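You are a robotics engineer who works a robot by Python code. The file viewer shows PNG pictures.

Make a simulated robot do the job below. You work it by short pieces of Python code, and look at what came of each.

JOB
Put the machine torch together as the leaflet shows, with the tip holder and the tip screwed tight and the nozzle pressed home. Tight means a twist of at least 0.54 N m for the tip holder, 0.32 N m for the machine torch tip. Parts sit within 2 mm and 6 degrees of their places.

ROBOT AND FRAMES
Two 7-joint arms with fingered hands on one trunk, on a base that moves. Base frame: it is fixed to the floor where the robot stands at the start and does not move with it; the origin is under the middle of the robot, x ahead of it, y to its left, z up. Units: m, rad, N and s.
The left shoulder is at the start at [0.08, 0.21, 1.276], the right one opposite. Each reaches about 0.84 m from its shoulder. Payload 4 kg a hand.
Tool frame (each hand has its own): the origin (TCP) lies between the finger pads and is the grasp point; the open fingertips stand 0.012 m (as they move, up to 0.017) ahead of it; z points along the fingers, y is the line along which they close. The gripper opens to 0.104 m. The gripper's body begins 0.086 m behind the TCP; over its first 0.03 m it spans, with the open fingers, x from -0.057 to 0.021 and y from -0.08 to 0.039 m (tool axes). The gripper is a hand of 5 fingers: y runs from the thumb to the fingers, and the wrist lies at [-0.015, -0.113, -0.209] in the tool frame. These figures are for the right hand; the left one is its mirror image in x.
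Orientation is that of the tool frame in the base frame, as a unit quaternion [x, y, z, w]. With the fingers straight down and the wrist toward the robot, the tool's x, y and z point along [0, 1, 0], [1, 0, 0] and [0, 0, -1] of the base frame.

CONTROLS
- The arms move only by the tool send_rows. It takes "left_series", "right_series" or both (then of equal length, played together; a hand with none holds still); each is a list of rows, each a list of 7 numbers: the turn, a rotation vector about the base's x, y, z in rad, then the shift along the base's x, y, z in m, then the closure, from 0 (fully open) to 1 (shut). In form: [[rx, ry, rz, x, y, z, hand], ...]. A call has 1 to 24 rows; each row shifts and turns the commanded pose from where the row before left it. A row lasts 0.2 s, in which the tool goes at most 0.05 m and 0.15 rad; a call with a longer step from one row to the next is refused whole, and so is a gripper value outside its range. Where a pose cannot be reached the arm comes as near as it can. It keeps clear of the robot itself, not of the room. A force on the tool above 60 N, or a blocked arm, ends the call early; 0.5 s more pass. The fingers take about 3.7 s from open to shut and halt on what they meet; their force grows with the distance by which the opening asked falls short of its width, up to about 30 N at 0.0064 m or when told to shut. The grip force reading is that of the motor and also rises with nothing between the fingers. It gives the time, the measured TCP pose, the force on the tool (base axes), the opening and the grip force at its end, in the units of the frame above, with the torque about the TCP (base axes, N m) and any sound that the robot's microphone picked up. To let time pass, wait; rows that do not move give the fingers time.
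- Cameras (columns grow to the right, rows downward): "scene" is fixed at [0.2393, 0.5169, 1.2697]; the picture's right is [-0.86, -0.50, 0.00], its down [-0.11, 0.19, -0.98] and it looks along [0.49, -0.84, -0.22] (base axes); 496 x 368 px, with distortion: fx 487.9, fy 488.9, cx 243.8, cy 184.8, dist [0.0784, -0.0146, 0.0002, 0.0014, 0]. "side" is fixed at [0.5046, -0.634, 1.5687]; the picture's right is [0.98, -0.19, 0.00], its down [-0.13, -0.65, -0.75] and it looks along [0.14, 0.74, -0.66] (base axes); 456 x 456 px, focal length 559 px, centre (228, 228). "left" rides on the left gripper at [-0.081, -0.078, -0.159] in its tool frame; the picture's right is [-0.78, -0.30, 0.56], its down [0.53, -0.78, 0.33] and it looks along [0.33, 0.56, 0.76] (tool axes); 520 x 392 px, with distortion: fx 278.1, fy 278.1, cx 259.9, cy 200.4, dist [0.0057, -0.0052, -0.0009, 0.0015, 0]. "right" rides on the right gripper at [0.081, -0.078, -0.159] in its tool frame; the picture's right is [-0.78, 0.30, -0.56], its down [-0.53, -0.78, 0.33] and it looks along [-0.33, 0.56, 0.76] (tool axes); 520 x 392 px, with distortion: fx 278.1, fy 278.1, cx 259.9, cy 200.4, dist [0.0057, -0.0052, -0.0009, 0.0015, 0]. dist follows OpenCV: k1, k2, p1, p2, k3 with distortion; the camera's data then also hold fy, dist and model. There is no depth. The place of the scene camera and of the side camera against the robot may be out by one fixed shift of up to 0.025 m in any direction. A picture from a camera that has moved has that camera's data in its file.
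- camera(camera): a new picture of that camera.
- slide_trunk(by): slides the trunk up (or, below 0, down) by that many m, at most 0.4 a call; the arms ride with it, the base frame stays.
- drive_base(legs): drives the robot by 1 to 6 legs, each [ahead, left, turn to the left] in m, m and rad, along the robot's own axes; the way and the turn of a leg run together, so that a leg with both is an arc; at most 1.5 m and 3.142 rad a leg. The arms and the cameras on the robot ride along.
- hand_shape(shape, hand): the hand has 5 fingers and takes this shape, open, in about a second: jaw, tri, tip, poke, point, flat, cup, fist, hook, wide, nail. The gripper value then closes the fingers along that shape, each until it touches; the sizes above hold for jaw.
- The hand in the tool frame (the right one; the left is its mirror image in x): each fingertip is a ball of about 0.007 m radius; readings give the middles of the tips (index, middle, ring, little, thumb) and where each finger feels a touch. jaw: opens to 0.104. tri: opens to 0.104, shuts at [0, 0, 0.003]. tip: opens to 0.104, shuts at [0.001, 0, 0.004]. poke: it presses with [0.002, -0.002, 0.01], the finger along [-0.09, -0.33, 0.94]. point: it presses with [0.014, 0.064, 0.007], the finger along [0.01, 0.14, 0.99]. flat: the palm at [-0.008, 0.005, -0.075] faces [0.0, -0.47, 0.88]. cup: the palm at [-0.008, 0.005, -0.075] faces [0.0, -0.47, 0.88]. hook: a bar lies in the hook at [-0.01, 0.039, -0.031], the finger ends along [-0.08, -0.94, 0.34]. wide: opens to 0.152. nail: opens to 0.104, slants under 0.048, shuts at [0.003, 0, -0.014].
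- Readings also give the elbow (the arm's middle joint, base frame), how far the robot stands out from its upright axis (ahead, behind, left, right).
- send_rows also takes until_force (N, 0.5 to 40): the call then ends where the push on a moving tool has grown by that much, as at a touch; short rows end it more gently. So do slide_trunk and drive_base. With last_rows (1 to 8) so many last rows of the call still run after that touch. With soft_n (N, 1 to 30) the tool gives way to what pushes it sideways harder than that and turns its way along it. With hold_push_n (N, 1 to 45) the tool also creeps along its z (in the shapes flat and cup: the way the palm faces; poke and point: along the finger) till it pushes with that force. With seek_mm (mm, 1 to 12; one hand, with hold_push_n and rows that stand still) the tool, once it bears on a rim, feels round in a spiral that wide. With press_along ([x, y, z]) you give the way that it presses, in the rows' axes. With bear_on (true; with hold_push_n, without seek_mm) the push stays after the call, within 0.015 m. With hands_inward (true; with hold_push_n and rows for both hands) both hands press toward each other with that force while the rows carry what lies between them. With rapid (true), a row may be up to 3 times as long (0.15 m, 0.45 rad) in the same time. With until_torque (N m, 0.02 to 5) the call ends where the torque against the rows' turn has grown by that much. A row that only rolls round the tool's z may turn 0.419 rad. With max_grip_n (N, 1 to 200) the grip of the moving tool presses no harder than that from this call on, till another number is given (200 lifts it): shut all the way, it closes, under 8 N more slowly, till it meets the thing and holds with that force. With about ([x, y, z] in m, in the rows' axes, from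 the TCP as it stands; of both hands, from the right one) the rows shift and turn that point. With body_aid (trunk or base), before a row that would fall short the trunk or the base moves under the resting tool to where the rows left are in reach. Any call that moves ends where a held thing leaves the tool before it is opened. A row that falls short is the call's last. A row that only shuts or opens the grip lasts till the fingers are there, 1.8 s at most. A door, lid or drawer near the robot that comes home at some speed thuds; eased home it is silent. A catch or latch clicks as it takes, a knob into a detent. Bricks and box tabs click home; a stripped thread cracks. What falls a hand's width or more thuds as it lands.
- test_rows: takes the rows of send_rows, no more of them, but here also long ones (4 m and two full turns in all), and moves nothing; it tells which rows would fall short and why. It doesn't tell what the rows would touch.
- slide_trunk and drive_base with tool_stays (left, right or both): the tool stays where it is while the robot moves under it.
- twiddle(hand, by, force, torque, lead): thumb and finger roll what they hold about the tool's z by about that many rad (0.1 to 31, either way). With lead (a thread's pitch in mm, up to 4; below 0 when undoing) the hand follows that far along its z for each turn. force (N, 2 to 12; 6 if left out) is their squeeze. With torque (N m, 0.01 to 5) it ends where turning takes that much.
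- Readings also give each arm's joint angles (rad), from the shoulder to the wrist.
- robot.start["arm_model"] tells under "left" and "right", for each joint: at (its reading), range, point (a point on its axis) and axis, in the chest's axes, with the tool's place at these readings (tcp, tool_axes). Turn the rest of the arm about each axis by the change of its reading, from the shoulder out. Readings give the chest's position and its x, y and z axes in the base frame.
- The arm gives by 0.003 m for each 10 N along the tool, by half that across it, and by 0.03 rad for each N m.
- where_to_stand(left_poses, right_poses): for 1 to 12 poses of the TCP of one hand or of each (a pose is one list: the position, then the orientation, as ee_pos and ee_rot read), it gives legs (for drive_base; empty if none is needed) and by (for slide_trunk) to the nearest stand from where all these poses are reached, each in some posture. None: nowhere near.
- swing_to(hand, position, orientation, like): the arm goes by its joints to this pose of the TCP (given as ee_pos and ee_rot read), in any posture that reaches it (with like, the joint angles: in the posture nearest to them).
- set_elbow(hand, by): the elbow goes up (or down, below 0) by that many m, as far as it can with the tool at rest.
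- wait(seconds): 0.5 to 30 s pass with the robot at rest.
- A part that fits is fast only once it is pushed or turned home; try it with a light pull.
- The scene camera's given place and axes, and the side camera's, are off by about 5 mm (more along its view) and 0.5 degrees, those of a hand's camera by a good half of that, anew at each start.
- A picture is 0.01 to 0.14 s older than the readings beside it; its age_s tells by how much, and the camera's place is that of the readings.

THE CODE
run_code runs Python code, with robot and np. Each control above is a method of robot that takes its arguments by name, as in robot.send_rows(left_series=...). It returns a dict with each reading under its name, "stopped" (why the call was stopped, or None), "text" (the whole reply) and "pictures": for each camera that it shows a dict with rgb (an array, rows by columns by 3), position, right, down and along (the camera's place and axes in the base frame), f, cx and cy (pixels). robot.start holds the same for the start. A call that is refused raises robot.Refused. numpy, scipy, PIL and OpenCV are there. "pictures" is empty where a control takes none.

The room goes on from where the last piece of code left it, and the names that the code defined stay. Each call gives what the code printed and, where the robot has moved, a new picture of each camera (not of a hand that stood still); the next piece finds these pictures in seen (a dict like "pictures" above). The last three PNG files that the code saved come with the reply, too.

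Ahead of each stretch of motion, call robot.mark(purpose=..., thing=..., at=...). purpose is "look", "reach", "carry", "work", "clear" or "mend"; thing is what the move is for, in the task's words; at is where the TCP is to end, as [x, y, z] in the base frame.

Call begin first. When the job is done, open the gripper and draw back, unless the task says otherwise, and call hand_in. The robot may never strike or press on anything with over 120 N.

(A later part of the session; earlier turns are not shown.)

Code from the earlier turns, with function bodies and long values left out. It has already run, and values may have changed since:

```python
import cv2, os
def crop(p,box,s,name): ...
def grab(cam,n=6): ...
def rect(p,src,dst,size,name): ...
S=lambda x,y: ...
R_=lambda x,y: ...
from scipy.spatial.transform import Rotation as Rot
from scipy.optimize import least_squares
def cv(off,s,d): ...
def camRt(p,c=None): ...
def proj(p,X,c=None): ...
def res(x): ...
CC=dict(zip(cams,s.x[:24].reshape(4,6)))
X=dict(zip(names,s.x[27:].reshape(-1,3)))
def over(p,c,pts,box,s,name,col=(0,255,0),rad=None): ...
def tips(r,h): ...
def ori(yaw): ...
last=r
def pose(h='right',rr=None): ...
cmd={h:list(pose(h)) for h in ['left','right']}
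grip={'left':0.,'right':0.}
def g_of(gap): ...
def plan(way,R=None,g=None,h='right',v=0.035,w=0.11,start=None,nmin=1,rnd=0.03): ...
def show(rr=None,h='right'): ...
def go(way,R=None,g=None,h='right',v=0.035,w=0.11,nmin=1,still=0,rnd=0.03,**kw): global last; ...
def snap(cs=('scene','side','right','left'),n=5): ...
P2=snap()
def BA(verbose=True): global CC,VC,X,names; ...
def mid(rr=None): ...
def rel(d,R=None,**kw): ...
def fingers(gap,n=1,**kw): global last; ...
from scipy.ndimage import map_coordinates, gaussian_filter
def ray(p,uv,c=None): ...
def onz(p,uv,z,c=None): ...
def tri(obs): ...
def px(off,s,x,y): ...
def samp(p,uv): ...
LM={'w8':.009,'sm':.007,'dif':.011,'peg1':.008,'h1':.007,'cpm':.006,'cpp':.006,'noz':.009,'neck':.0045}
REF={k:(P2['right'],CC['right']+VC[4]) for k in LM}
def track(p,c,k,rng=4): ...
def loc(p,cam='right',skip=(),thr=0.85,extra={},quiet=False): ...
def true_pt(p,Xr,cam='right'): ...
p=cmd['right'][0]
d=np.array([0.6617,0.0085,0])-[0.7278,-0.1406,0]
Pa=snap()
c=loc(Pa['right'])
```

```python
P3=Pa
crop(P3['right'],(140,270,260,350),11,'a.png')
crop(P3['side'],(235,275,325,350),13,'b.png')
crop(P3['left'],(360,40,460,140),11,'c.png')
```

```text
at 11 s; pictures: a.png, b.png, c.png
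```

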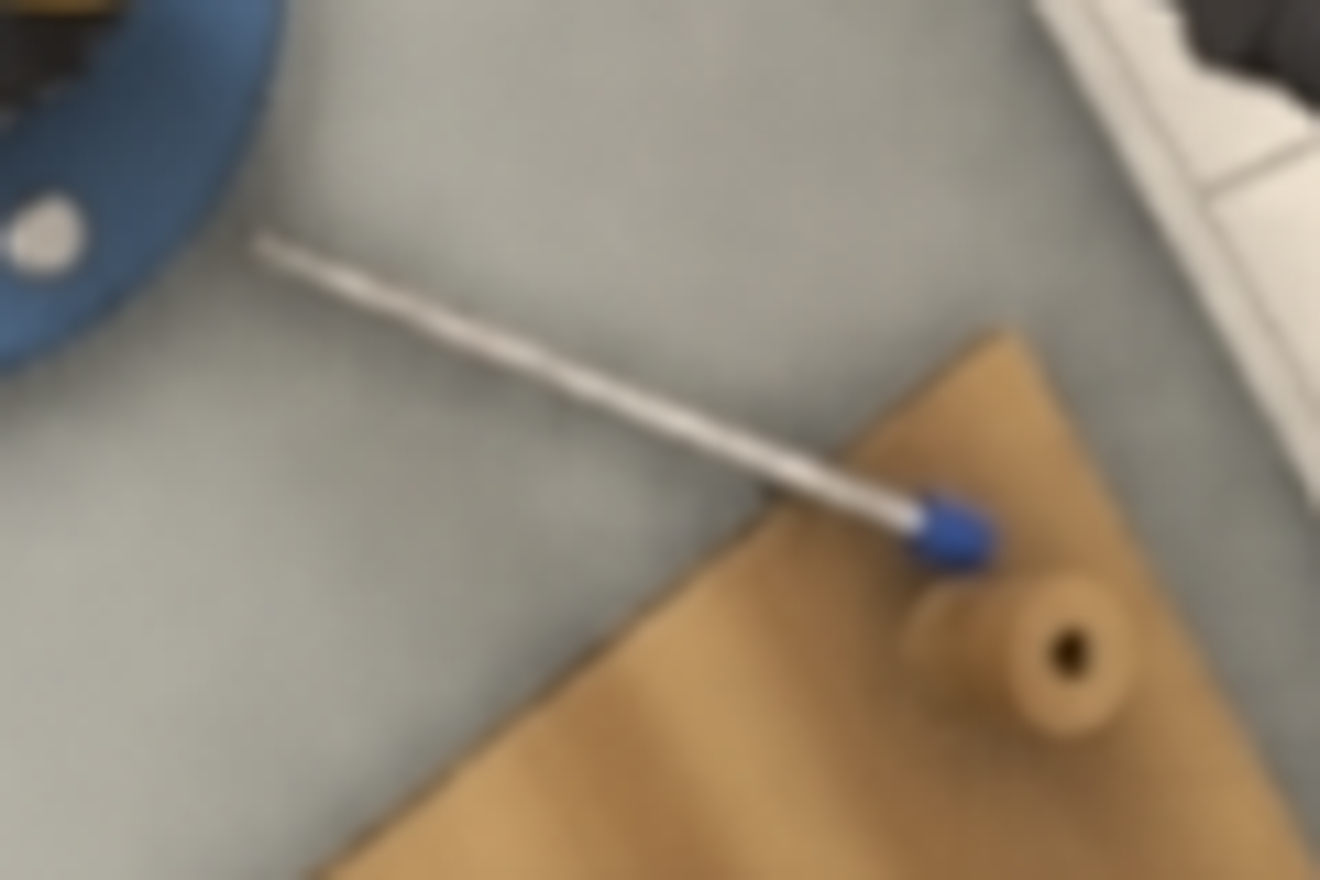

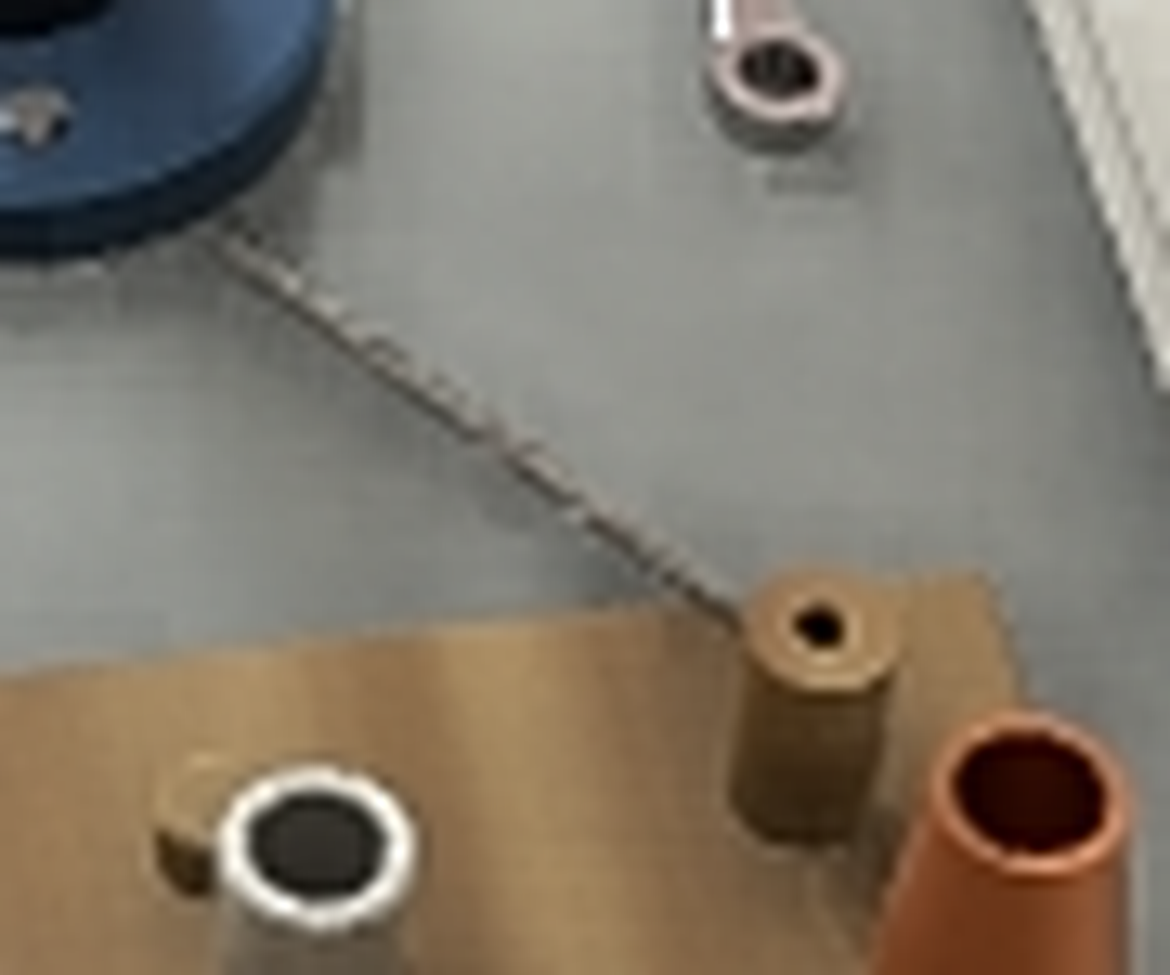

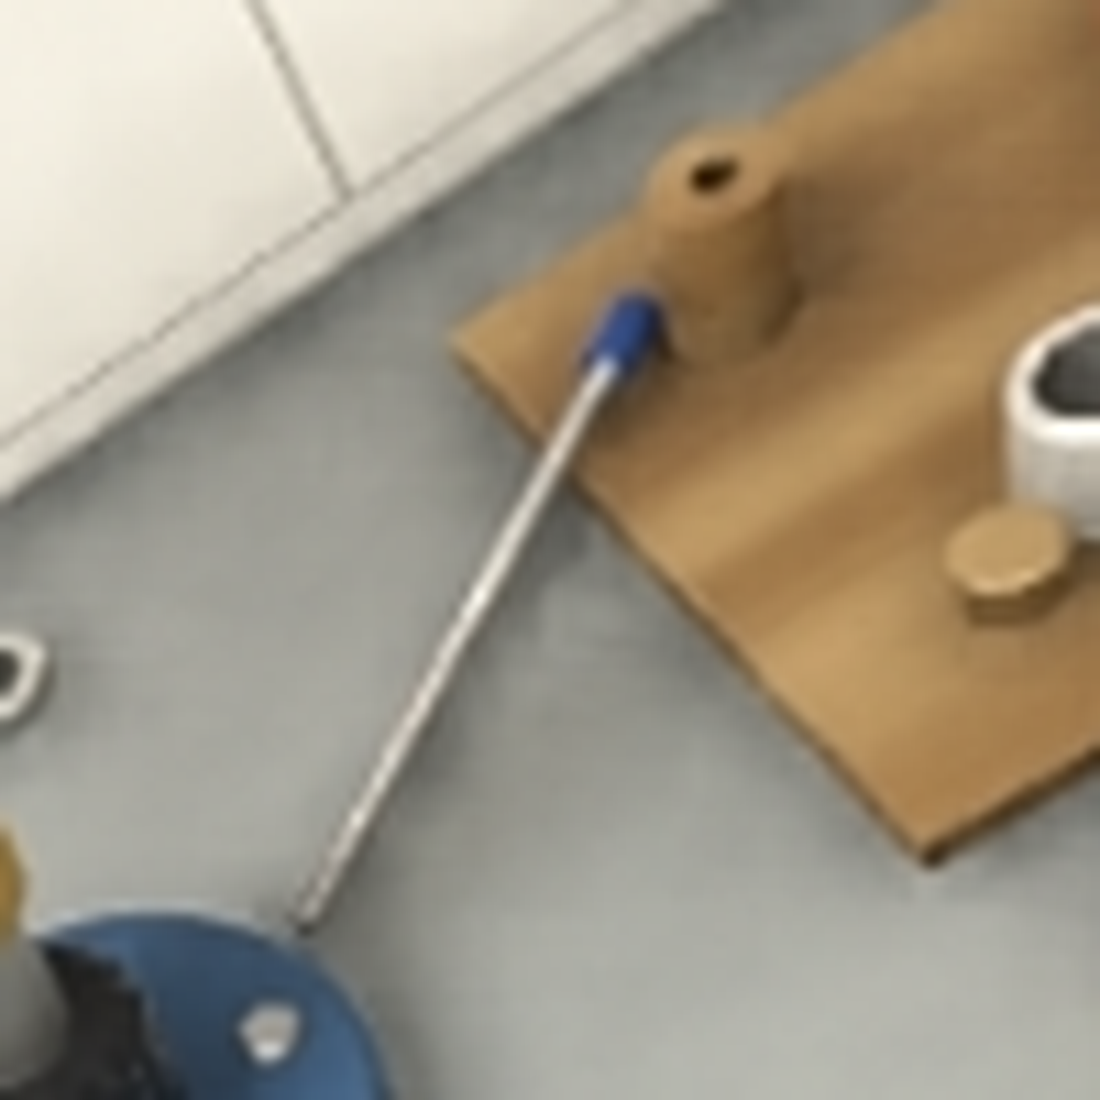

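```python
cl=loc(P3['left'],'left',thr=0.8,skip=('cpp','cpm'))
cr=loc(P3['right'],skip=('cpm',))
Hd,e=tri([(P3['right'],px((140,270),11,953,535),cr),(P3['left'],px((360,40),11,623,336),cl),(P3['scene'],px((120,160),8,591,1103),CC['scene'])]);print(Hd,e)
En,e=tri([(P3['right'],px((140,270),11,258,243),cr),(P3['left'],px((360,40),11,304,925),cl),(P3['side'],px((235,275),13,222,240),CC['side'])]);print(En,e)
u=(En-Hd); print(np.linalg.norm(u),np.degrees(np.arctan2(u[1],u[0])),np.degrees(np.arcsin(u[2]/np.linalg.norm(u))))
print(onz(P3['left'],px((360,40),11,623,336),0.8916,cl),onz(P3['right'],px((140,270),11,953,535),0.8916,cr))
# arm model
AM=robot.start['arm_model']
def fk(q,h='right',rr=None):
    m=AM[h]; Rr=Rot.identity(); t=np.zeros(3); pts=[]
    for qi,q0,pt,ax in zip(q,m['at'],m['point'],m['axis']):
        pt=np.array(pt); pts.append(Rr.apply(pt)+t)
        Ri=Rot.from_rotvec(np.array(ax)/np.linalg.norm(ax)*(qi-q0))
        t=Rr.apply(pt-Ri.apply(pt))+t; Rr=Rr*Ri
    rr=rr or last; c0=np.array(rr['chest position']); A=Rot.from_matrix(np.array(rr['chest axes']).T)
    return A.apply(Rr.apply(m['tcp'])+t)+c0, A*Rr*Rot.from_matrix(np.array(m['tool_axes']).T), A.apply(pts)+c0
def ik(p,R,q0,h='right'):
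    lo,hi=np.array(AM[h]['range']).T; q0=np.clip(q0,lo+1e-3,hi-1e-3)
    def f(q):
        a,b,_=fk(q,h); return np.r_[(a-p)*10,(b*R.inv()).as_rotvec()*2,(q-q0)*0.02]
    s=least_squares(f,q0,bounds=(lo,hi)); return s.x,np.linalg.norm(s.fun[:6])
q=np.array(last['right_joint angles']); print(fk(q)[0],pose()[0])
G=(Hd+En)/2
q1,e=ik(G,ori(31),q); print(q1,e,fk(q1)[2][[3,5]])
def side_ori(az):
    z=np.array([np.cos(np.radians(az)),np.sin(np.radians(az)),0]); x=np.array([0,0,-1.]); return Rot.from_matrix(np.array([x,np.cross(z,x),z]).T)
for az in [-30,0,20,40,60,80]:
    qq=q1
    for t in np.linspace(0,1,9):
        Rt=Rot.from_rotvec((side_ori(az)*ori(31).inv()).as_rotvec()*t)*ori(31)
        qq,e=ik(np.array([0.70,-0.08,1.05])*(1-t)+t*np.array([0.661,0.0105,1.09]),Rt,qq)
    print(az,qq,round(e,3),fk(qq)[2][[3,5]].ravel(),np.degrees((side_ori(az)*ori(31).inv()).magnitude()))
```

```text
loc left [ 0.0004 -0.0008  0.0002 -0.0001 -0.0001  0.    ] {'w8': [0.1, 0.2], 'sm': [0.1, -0.1], 'dif': [-0.0, -0.0], 'neck': [-0.3, -0.0]}
loc right [-0.0018  0.0013  0.0001 -0.0002 -0.0003  0.0018] {'w8': [-0.0, 0.1], 'sm': [0.2, -0.0], 'dif': [0.1, -0.1], 'peg1': [-0.4, 0.0], 'cpp': [-0.2, 0.3], 'noz': [0.1, -0.2], 'neck': [-0.0, 0.0]}
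[ 0.7335 -0.1248  0.8938] [-0.05  0.15  0.04  0.05 -0.24 -0.07]
[ 0.6813 -0.0385  0.8855] [-0.51 -0.09 -0.04 -0.51  0.17  0.15]
0.1012591388681724 121.19309925899191 -4.689321049628157
[[ 0.7354 -0.1256  0.8916]] [[ 0.7346 -0.1254  0.8916]]
[ 0.676  -0.0287  1.135 ] [ 0.679  -0.0291  1.1335]
[ 0.1158  1.0811 -0.9112  0.5339  0.9775 -0.8175 -0.3278] 0.00036974900313471173 [[ 0.3361 -0.2553  1.124 ]
 [ 0.6177 -0.1529  1.0989]]
-30 [ 0.1511  1.1407 -1.6725  1.3449 -0.4899 -1.1396  0.2044] 0.0 [ 0.3481 -0.2705  1.1527  0.423   0.0168  1.105 ] 93.59423769263726
0 [ 0.5016  0.8016 -1.3256  1.4523 -0.3057 -0.1893 -0.4972] 0.0 [ 0.2574 -0.3287  1.0639  0.4517 -0.103   1.105 ] 104.0330151710571
20 [ 0.5855  1.2281 -1.7562  1.2788  0.5583  0.3515 -0.8748] 0.0 [ 0.3064 -0.3828  1.1788  0.5032 -0.1677  1.105 ] 113.86578172044364
40 [ 0.064   0.7829 -0.1327  0.921   1.625  -1.3007 -3.002 ] 0.019 [ 0.2776 -0.225   1.0493  0.5724 -0.2106  1.1072] 125.32524971821675
60 [ 0.0472  1.0007 -0.0665  0.6211  1.5747 -1.6161 -3.002 ] 0.334 [ 0.3221 -0.2224  1.0972  0.6208 -0.2239  1.1319] 137.93667341228345
80 [ 0.0405  1.1368 -0.0854  0.4291  1.5712 -1.8086 -3.002 ] 0.753 [ 0.3442 -0.222   1.1317  0.6444 -0.222   1.1495] 151.32490123734658
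at 11 s; pictures: none, as the robot has not moved
```

```python
robot.mark(purpose='mend',thing='liner',at=[0.707,-0.081,0.879])
last=robot.hand_shape(shape='nail',hand='right'); show(); print(last['right_fingertips'])
grip['right']=0
go([[0.705,-0.075,1.04],[0.7073,-0.081,0.915]],ori(31.5),g_of(0.016),v=0.017)
print(last['right_fingertips'])
Pa=snap(); c=loc(Pa['right']); print(true_pt(Pa['right'],mid()))
over(Pa['right'],c,[Hd,En],(130,170,330,350),6,'a.png')
over(Pa['side'],CC['side'],[Hd,En],(220,240,340,360),9,'b.png')
over(Pa['left'],CC['left'],[Hd,En],(340,10,480,150),8,'c.png')
```

```text
t 12.2 pos [ 0.6791 -0.0293  1.1337] rpy [ 0.17 -0.3  29.84] F [-1.0, 0.4, -0.7] T [0.03, 0.01, 0.0] gap 0.093 gf 0.0 stop None
  idx [-0.0008, 0.0578, 0.0027] th [-0.0004, -0.0565, 0.0025] q [0.141, 1.41, -0.895, 0.923, 0.942, -1.326, 0.079]
[[-0.0008, 0.0578, 0.0027], [-0.0089, -0.004, -0.0483], [-0.025, -0.0079, -0.0584], [-0.0355, -0.008, -0.0638], [-0.0004, -0.0565, 0.0025]]
t 16.3 pos [ 0.7074 -0.0825  0.9139] rpy [-0.06  0.1  31.43] F [0.6, 0.4, -1.4] T [-0.03, 0.01, -0.01] gap 0.0159 gf 0.1 stop None
  idx [0.0027, 0.0155, -0.0135] th [0.0027, -0.0165, -0.0151] q [0.145, 1.091, -0.902, 0.625, 0.935, -0.887, -0.279]
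   right joints allow a turn about the tool's z of [1.396, -0.349]
[[0.0027, 0.0155, -0.0135], [-0.0085, -0.004, -0.0467], [-0.0252, -0.0077, -0.0552], [-0.036, -0.0081, -0.0627], [0.0027, -0.0165, -0.0151]]
loc right [-0.0007  0.0011  0.0009  0.0014 -0.0002  0.0016] {'w8': [-0.1, 0.1], 'sm': [0.0, 0.0], 'peg1': [-1.0, -0.7], 'cpm': [1.5, 2.0], 'neck': [0.0, -0.0]}
[ 0.7076 -0.0807  0.9277]
at 16 s; pictures: scene, right, side, a.png, b.png, c.png
```

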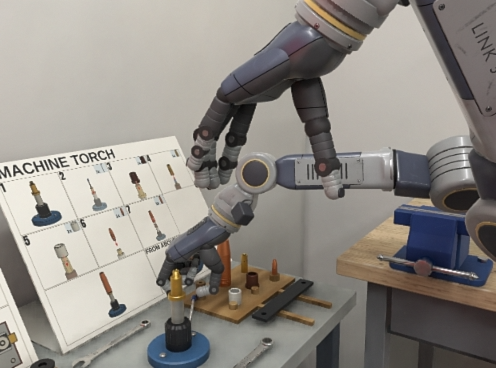

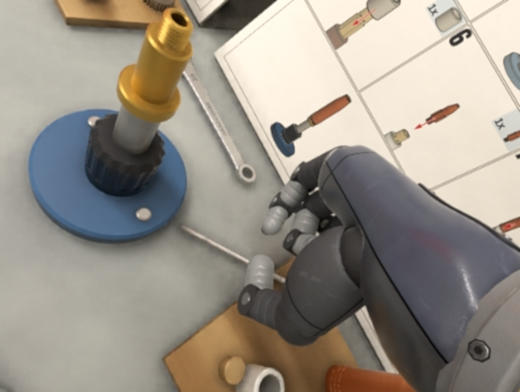

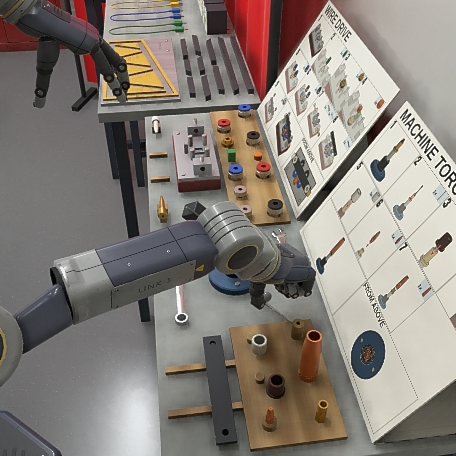

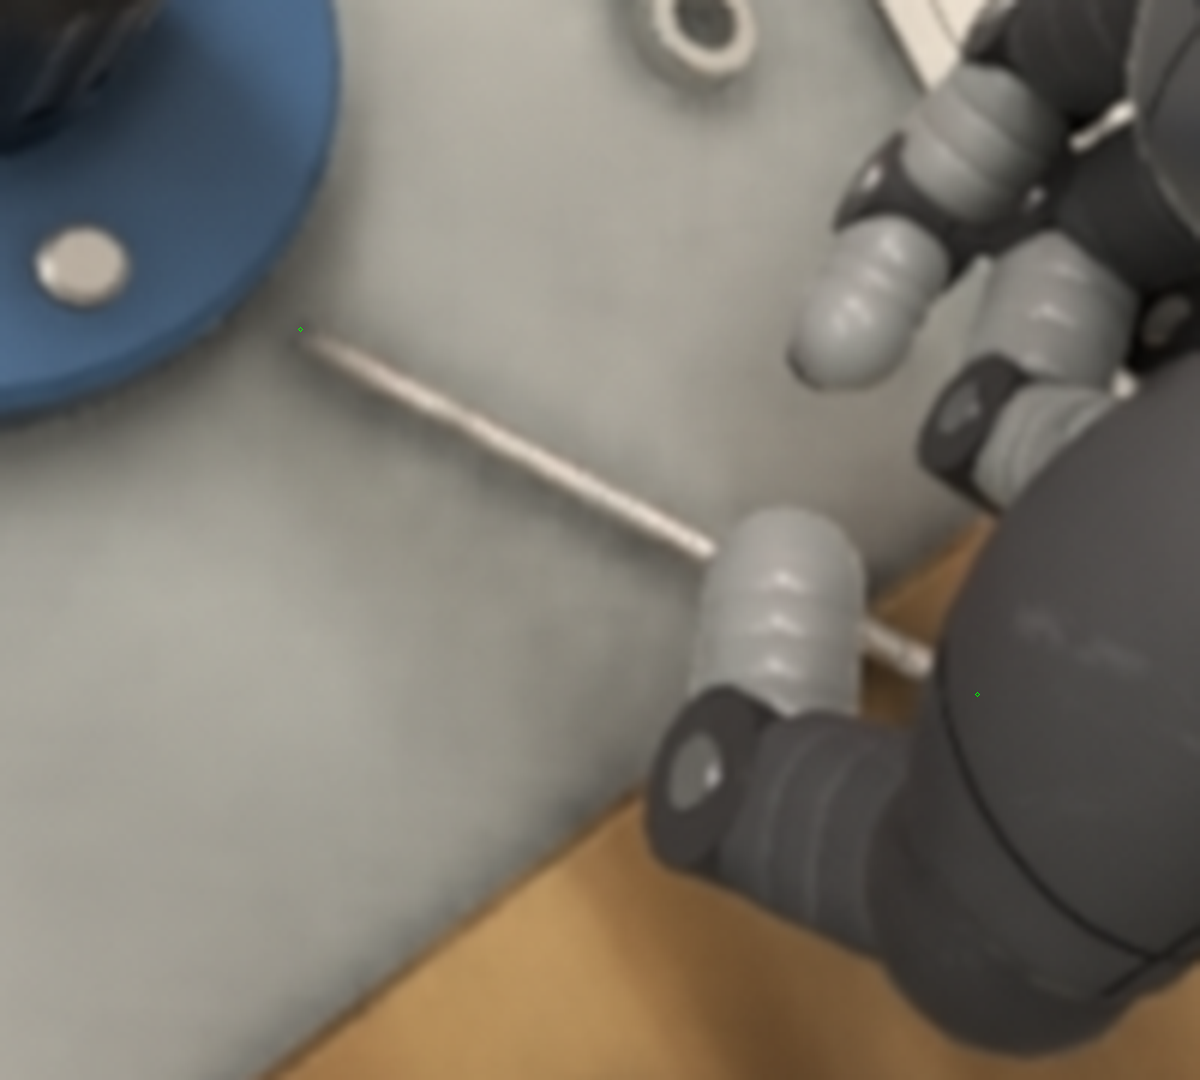

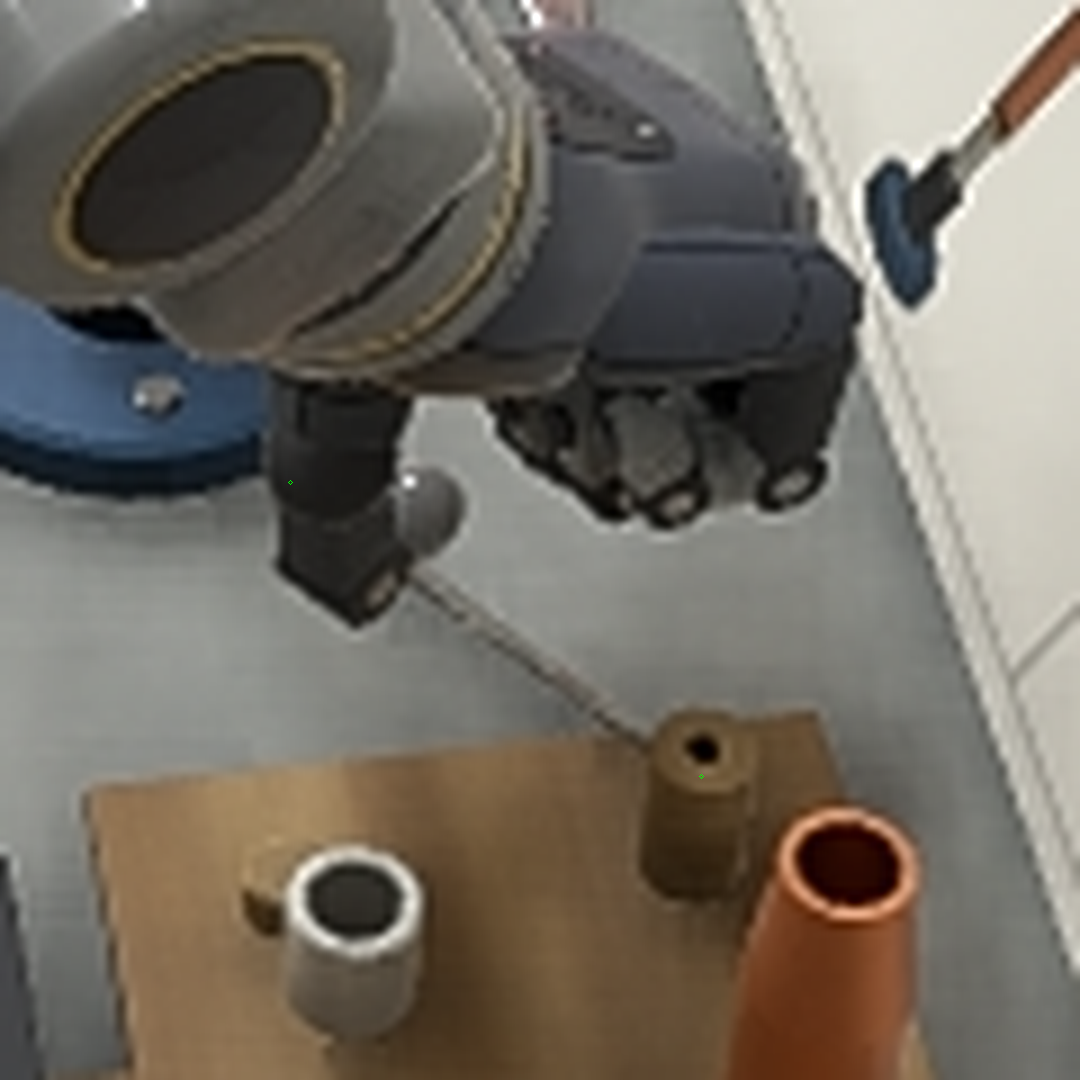

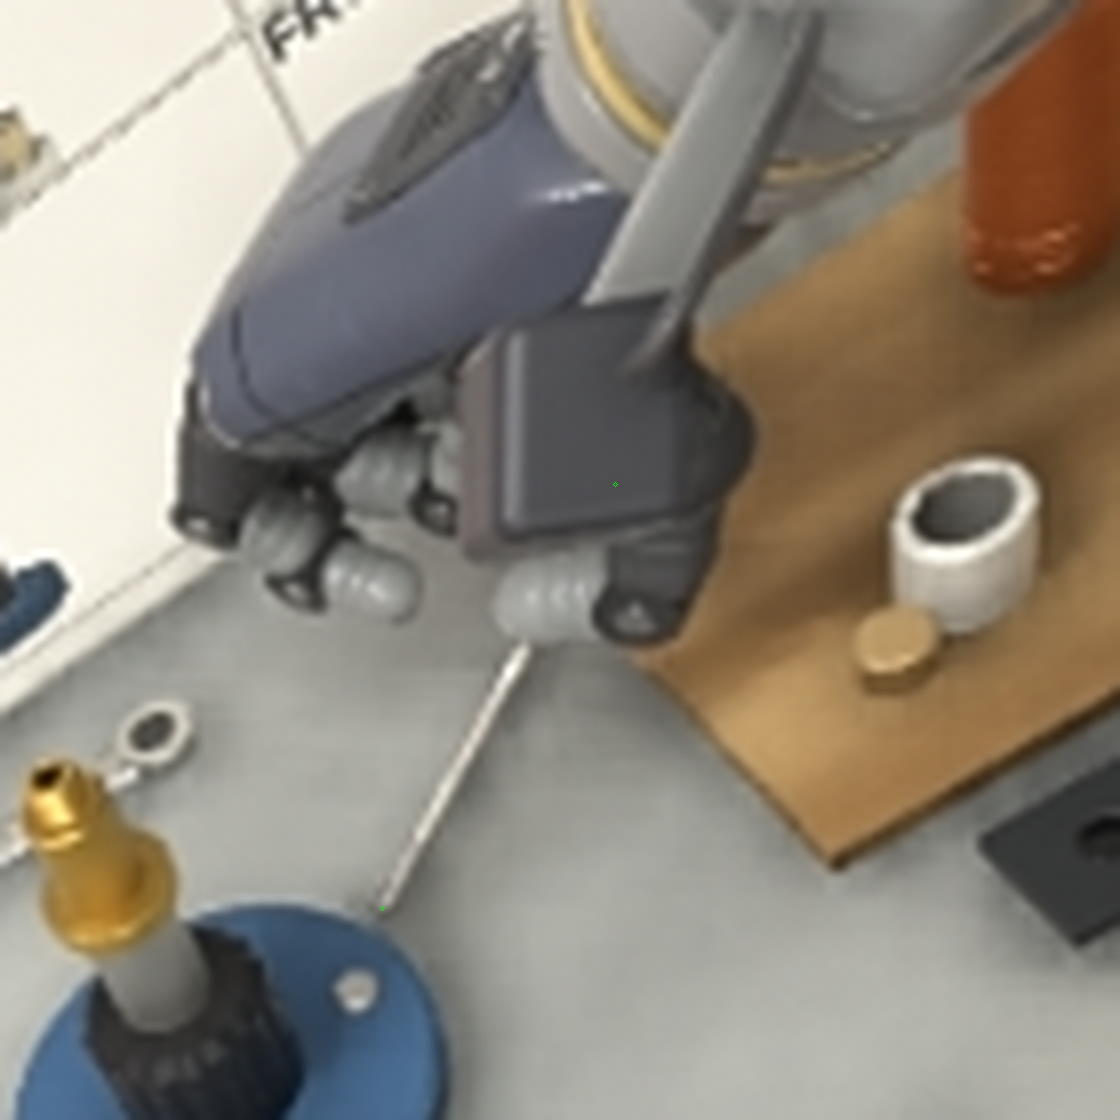

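```python
P4=Pa
over(P4['scene'],CC['scene'],tips(last,'right')[[0,4]],(145,240,245,330),12,'a.png',rad=.007)
crop(P4['right'],(100,0,230,140),9,'b.png')
crop(P4['right'],(300,0,520,170),6,'c.png')
c=loc(P4['right'],skip=('cpm','peg1'),extra={'cpm':(163.3,357.5)}); print(true_pt(P4['right'],mid()))
print(onz(P4['right'],px((130,170),6,305,337),0.8842,c),onz(P4['right'],px((130,170),6,700,546),0.888,c),onz(P4['right'],px((130,170),6,920,660),0.890,c))
```

```text
loc right [-0.0015  0.0017  0.0034  0.0018  0.0002  0.001 ] {'w8': [-0.3, -0.1], 'sm': [-0.0, -0.8], 'neck': [0.0, 0.1], 'cpm': [0.2, 0.2]}
[ 0.7074 -0.0811  0.9283]
[[ 0.6818 -0.0398  0.8842]] [[ 0.7119 -0.0877  0.888 ]] [[ 0.7314 -0.1178  0.89  ]]
at 16 s; pictures: a.png, b.png, c.png
```

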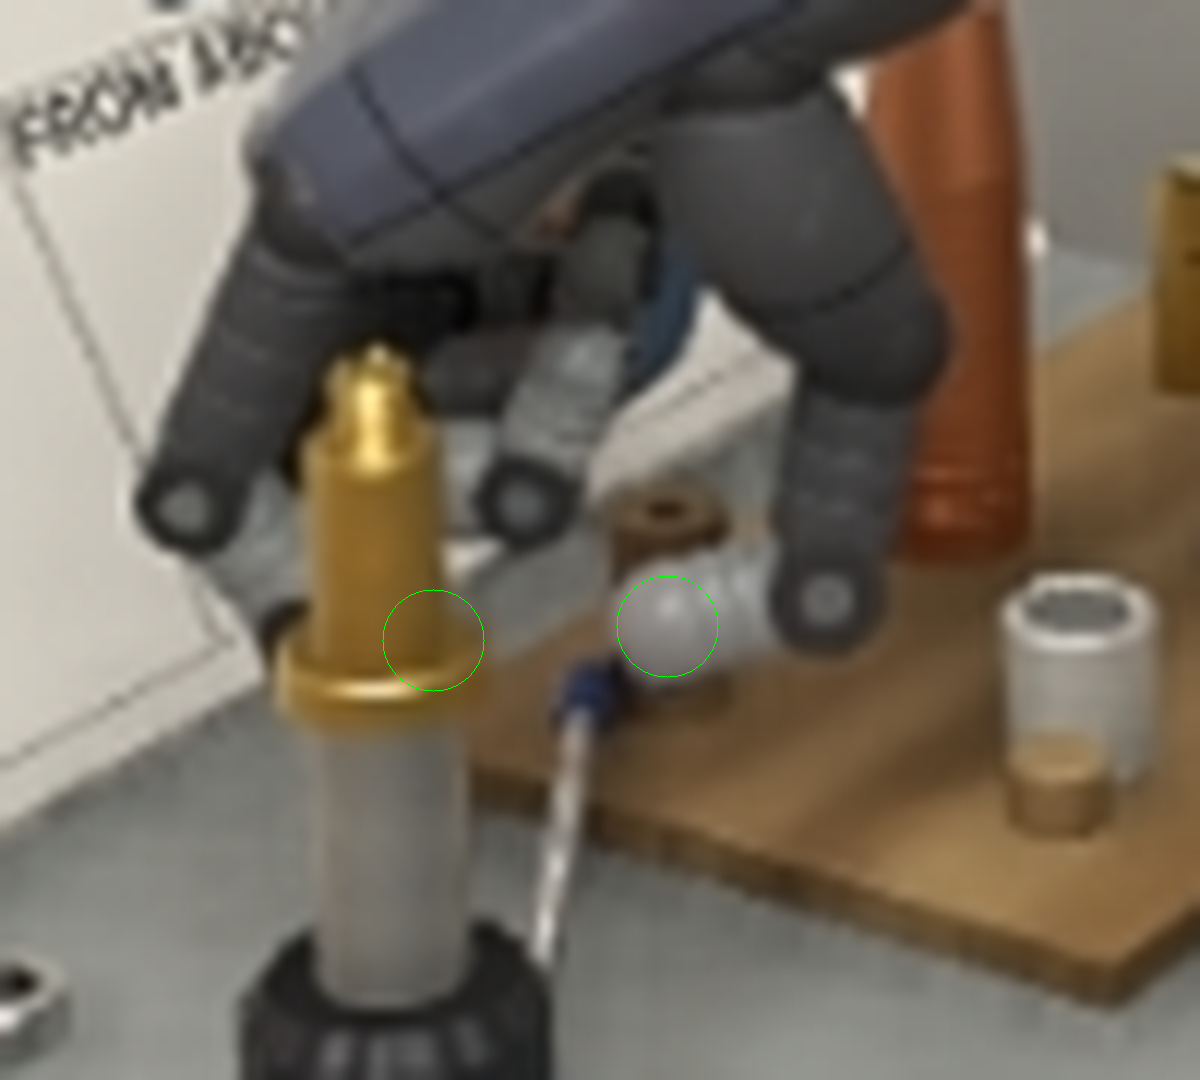

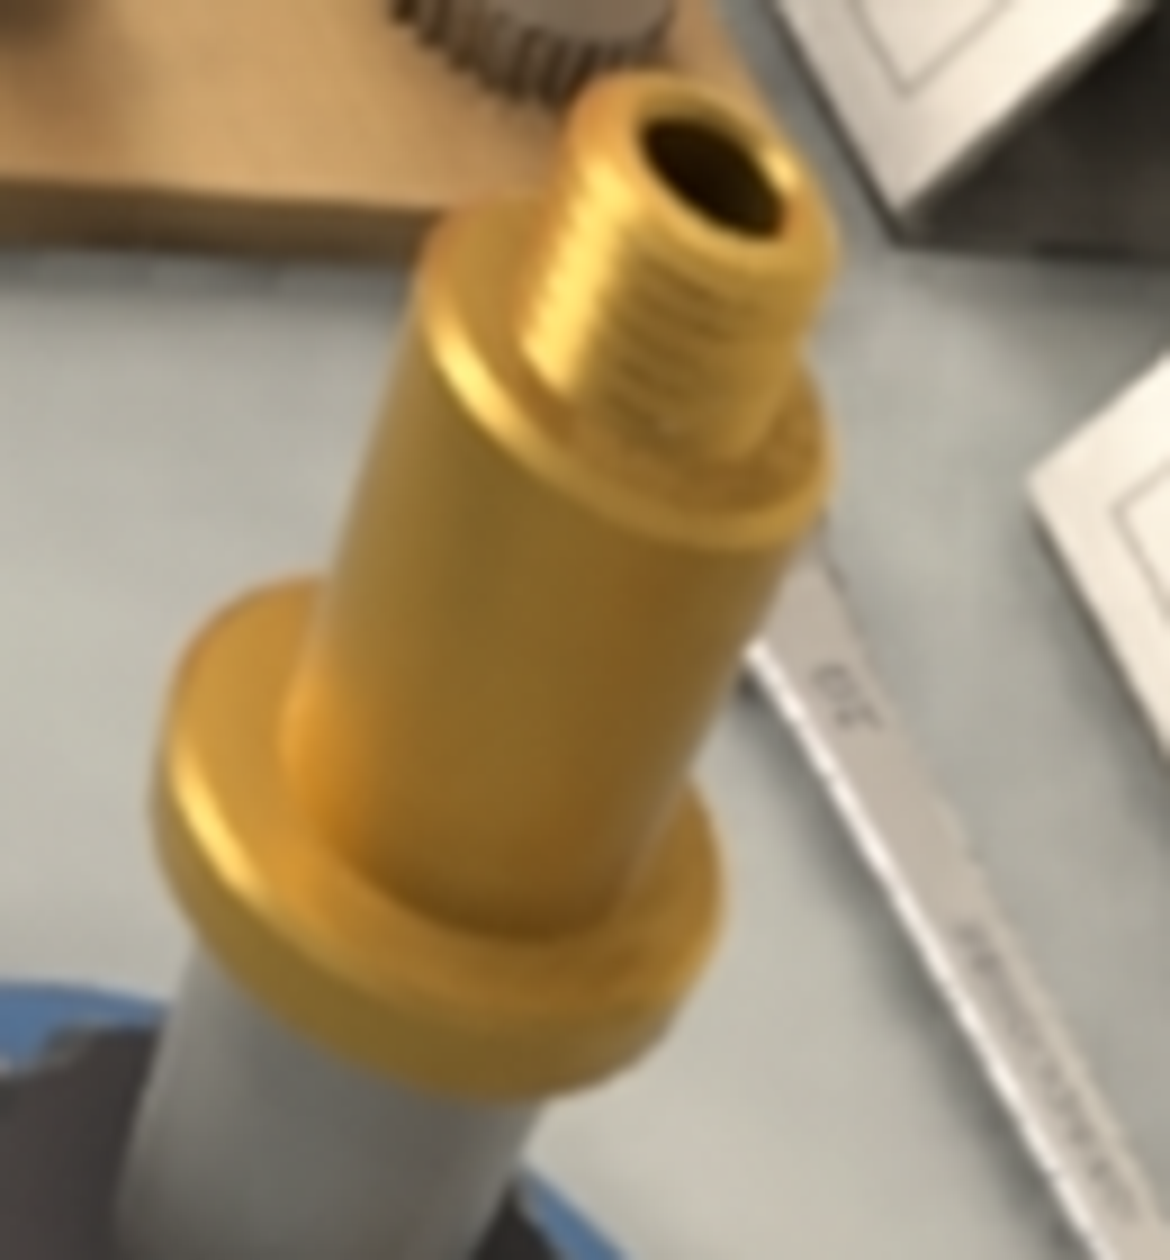

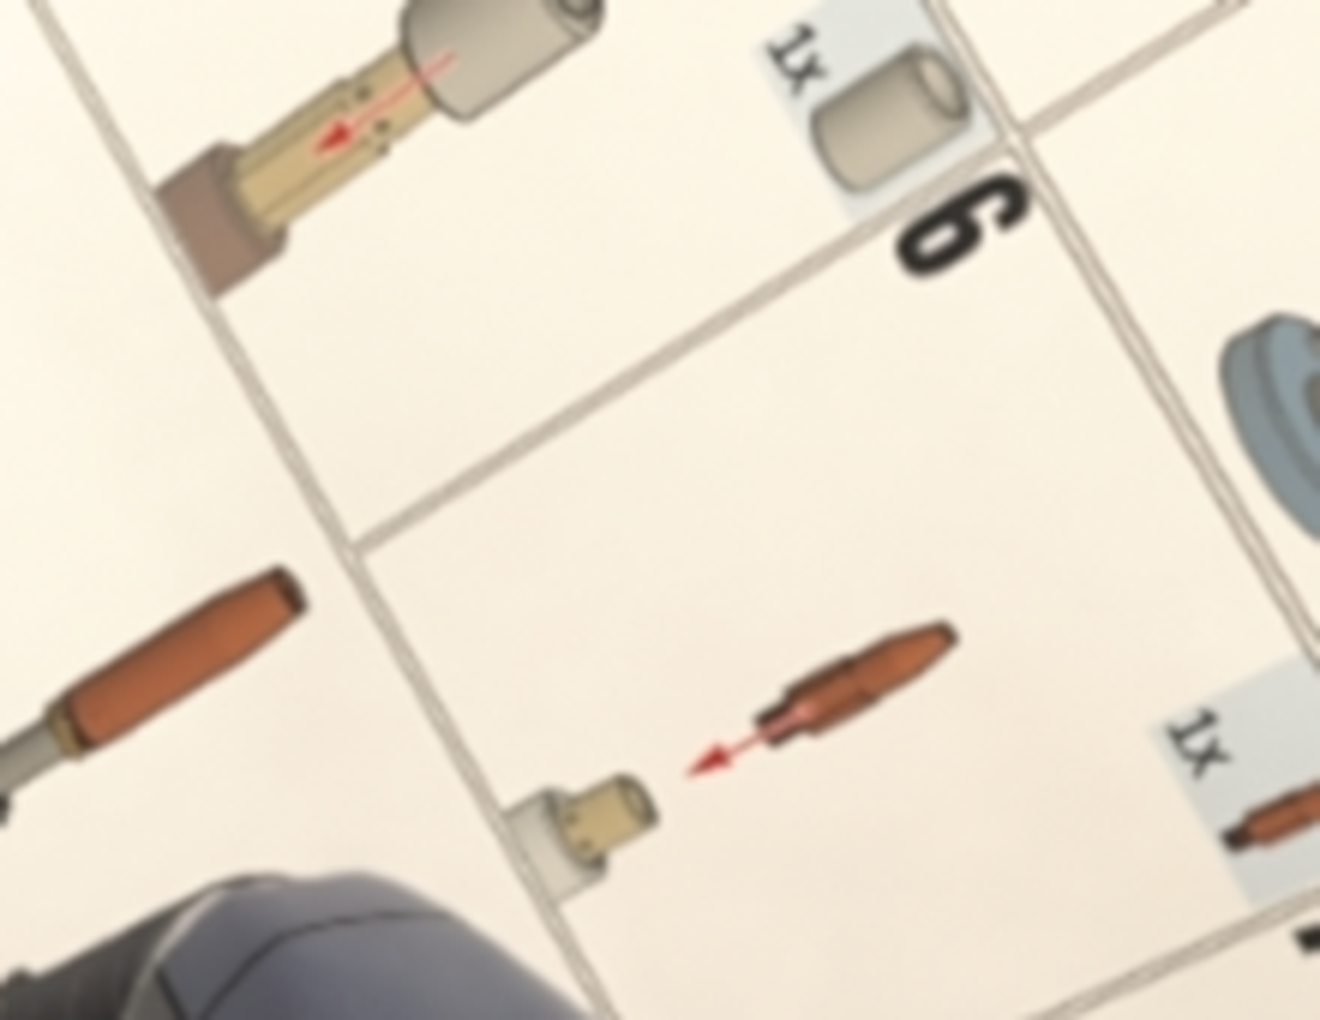

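```python
J,e=tri([(P4['right'],px((130,170),6,695,770),c),(P4['left'],px((340,10),8,637,615),CC['left']),(P4['scene'],px((145,240),12,825,600),CC['scene'])]);print(J,e)
p,R=pose(); print(R.inv().apply(J-true_pt(P4['right'],p)))
print(onz(P4['side'],px((220,240),9,378,595),J[2],CC['side']))
```

```text
[ 0.6702 -0.0951  0.9354] [ 0.1  -0.04  0.14  0.31  0.02 -0.08]
[ 0.0102 -0.0395 -0.0214]
[[ 0.6784 -0.1093  0.9354]]
at 16 s; pictures: none, as the robot has not moved
```

```python
rel([-0.0024,0.0034,-0.0335],v=0.01)
rel([0,0,0],still=3,hold_push_n=3)
Pa=snap(('scene','right','side'),3); print(mid())
over(Pa['right'],CC['right'],[mid()],(170,170,330,330),7,'a.png')
over(Pa['side'],CC['side'],[],(220,240,340,360),9,'b.png')
over(Pa['scene'],CC['scene'],[],(145,250,245,340),10,'c.png')
```

```text
t 17.6 pos [ 0.7046 -0.0764  0.8807] rpy [ 0.    0.   31.43] F [-0.1, -0.2, -0.2] T [0.02, -0.01, 0.01] gap 0.0159 gf 0.0 stop None
  idx [0.0027, 0.0155, -0.0135] th [0.0027, -0.0165, -0.0151] q [0.11, 1.056, -0.89, 0.555, 0.941, -0.813, -0.321]
   right joints allow a turn about the tool's z of [1.222, -0.349]
t 18.7 pos [ 0.7043 -0.0764  0.8776] rpy [ 0.    0.   31.43] F [0.5, -0.6, -1.0] T [0.03, -0.02, 0.0] gap 0.0159 gf 0.1 stop None
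  idx [0.0027, 0.0155, -0.0135] th [0.0027, -0.0165, -0.0151] q [0.106, 1.051, -0.887, 0.541, 0.944, -0.803, -0.332]
   left_mean force [-0.18, -0.41, 0.02]
   right_mean force [0.06, 0.05, 0.07]
   right joints allow a turn about the tool's z of [1.222, -0.349]
[ 0.7025 -0.0744  0.8919]
at 19 s; pictures: scene, right, side, a.png, b.png, c.png
```

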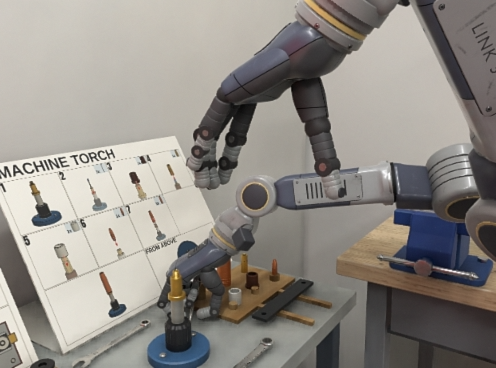

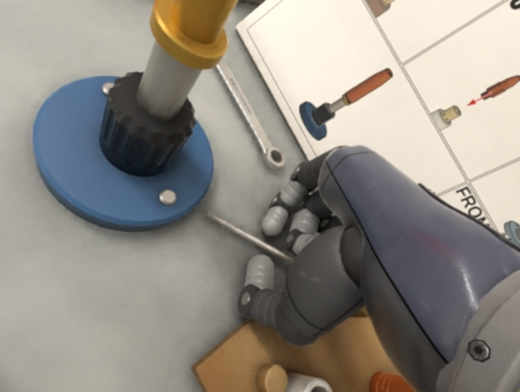

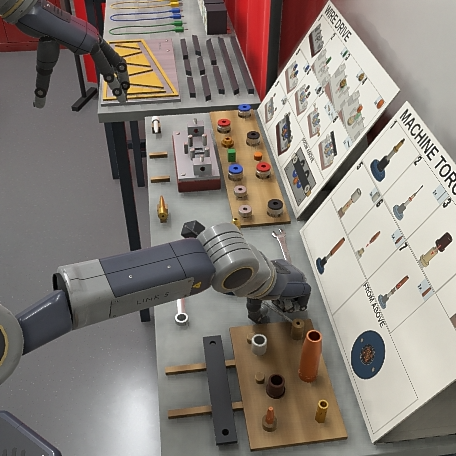

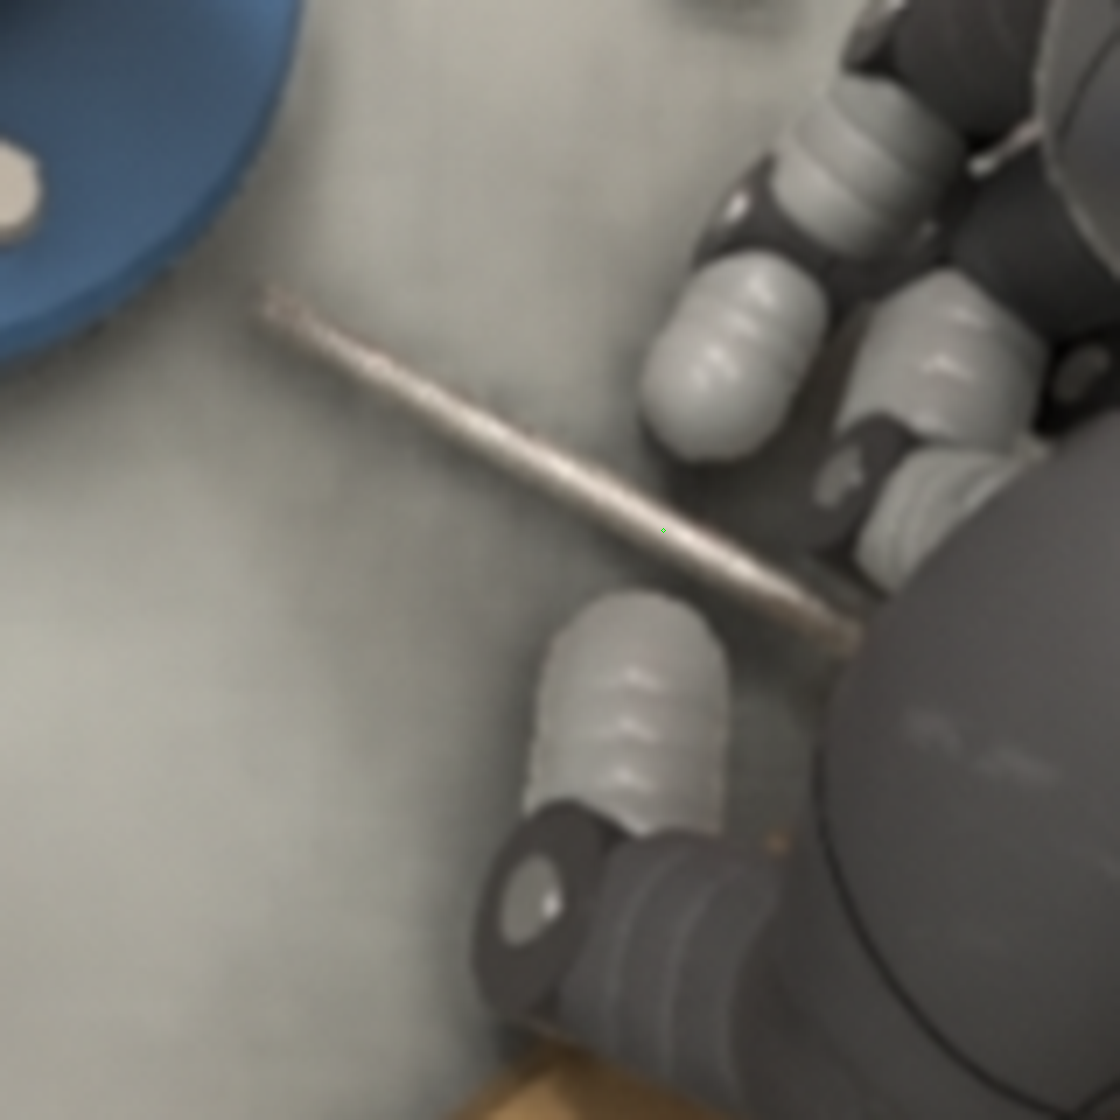

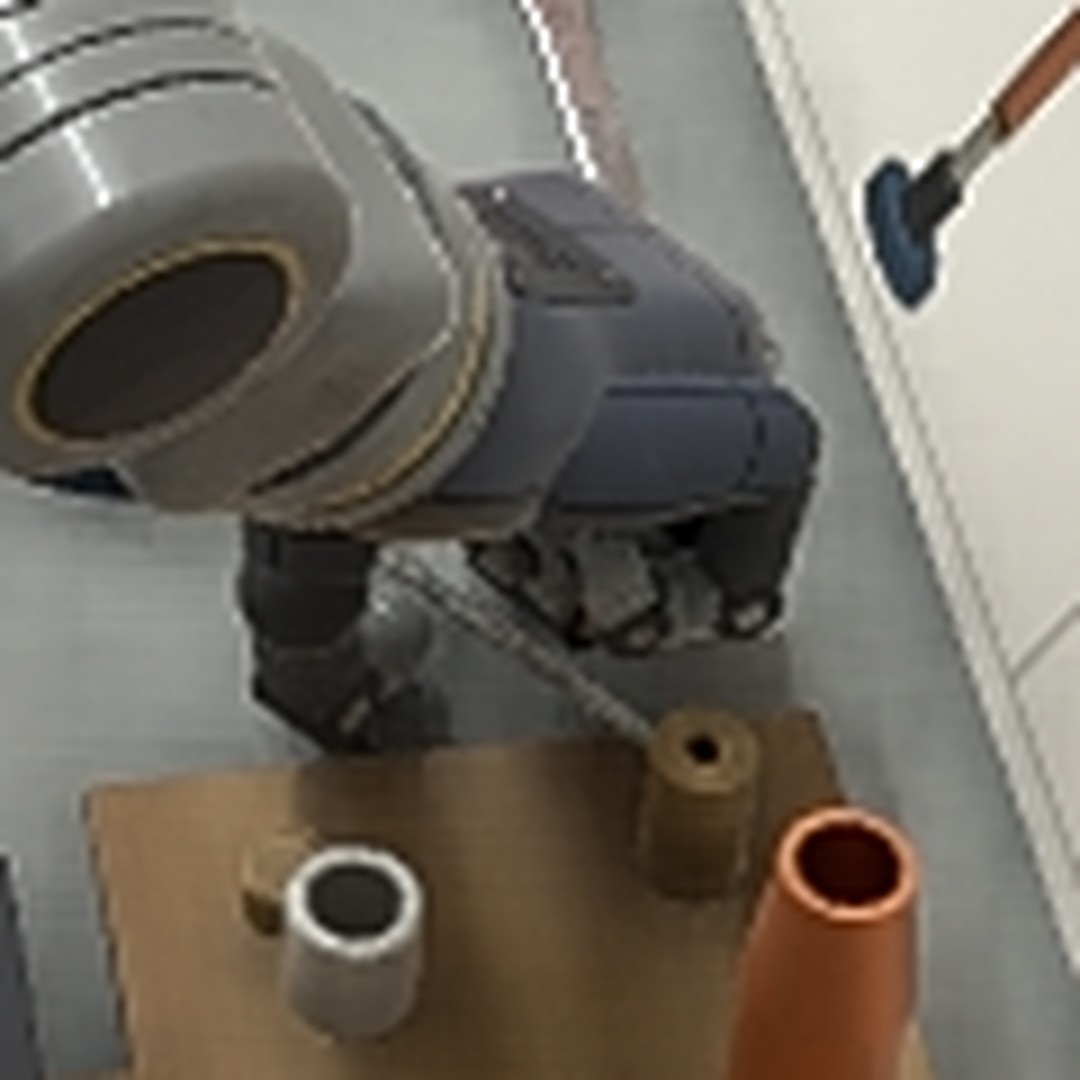

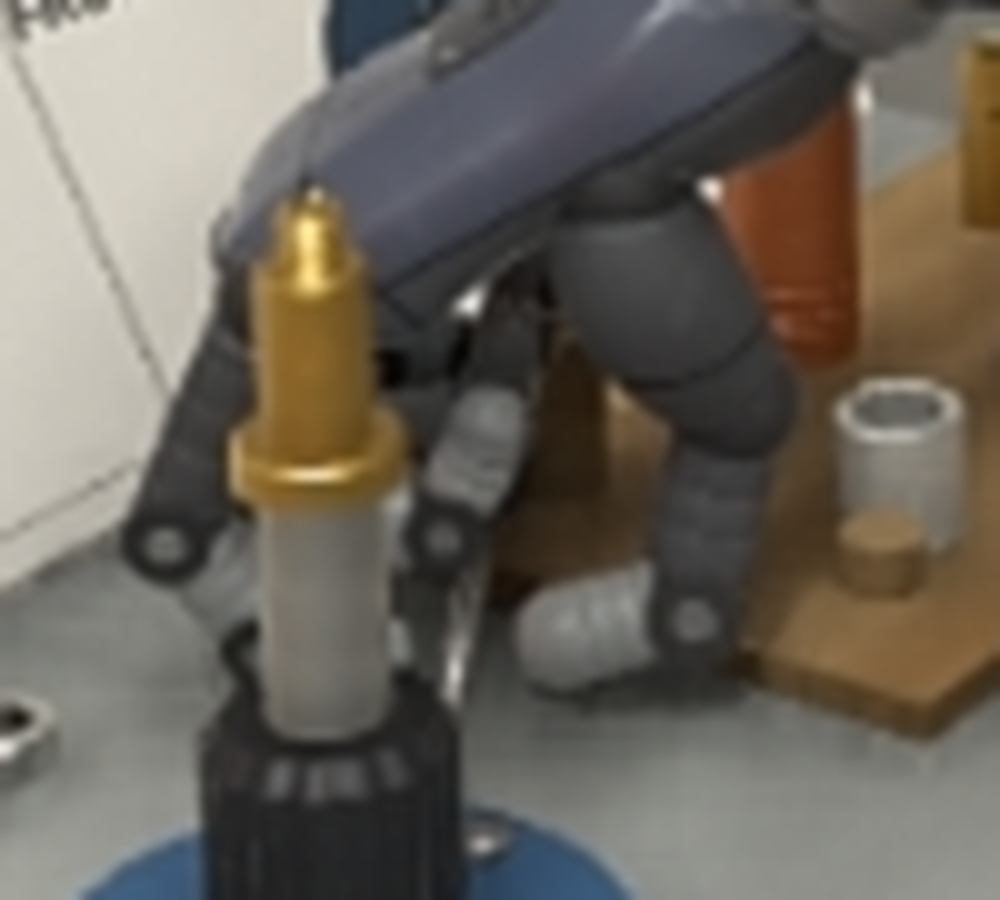

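```python
rel([0,0,0],still=5,hold_push_n=3)
if last['right_ft_force'][2]>1.5:
    rel([0,0,0],g=1.0,still=5,hold_push_n=3,max_grip_n=5)
Pa=snap(('scene','right','side'),3); print(mid())
over(Pa['right'],CC['right'],[mid()],(170,170,330,330),7,'a.png')
over(Pa['scene'],CC['scene'],[],(145,250,245,340),10,'c.png')
```

```text
t 20.1 pos [ 0.706  -0.0772  0.874 ] rpy [-0.04 -0.16 31.49] F [0.7, 0.0, 3.0] T [0.04, 0.0, 0.03] gap 0.0166 gf 0.1 stop None
  idx [0.0021, 0.0147, -0.0136] th [0.0027, -0.0165, -0.0151] q [0.096, 1.051, -0.88, 0.518, 0.953, -0.787, -0.349]
   left_mean force [0.19, -0.17, -0.34]
   right_mean force [0.34, 0.01, 0.69]
   right_touch [[0.0056, 0.012, -0.0067], None, None, None, None]
   right joints allow a turn about the tool's z of [1.222, -0.349]
t 22.5 pos [ 0.7047 -0.0765  0.8718] rpy [-0.04 -0.16 31.49] F [0.0, 1.7, 3.4] T [0.02, 0.02, -0.01] gap 0.0024 gf 5.1 stop None
  idx [0.0037, 0.0062, -0.0154] th [0.0035, -0.0089, -0.0159] q [0.098, 1.049, -0.88, 0.518, 0.953, -0.787, -0.349]
   left_mean force [-0.34, -0.08, -0.11]
   right_mean force [0.74, 0.41, 3.13]
   right_touch [[0.0046, 0.0041, -0.0119], None, None, None, [0.003, -0.0045, -0.0142]]
   right joints allow a turn about the tool's z of [1.222, -0.349]
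[ 0.7016 -0.0741  0.8874]
at 23 s; pictures: scene, right, side, a.png, c.png
```

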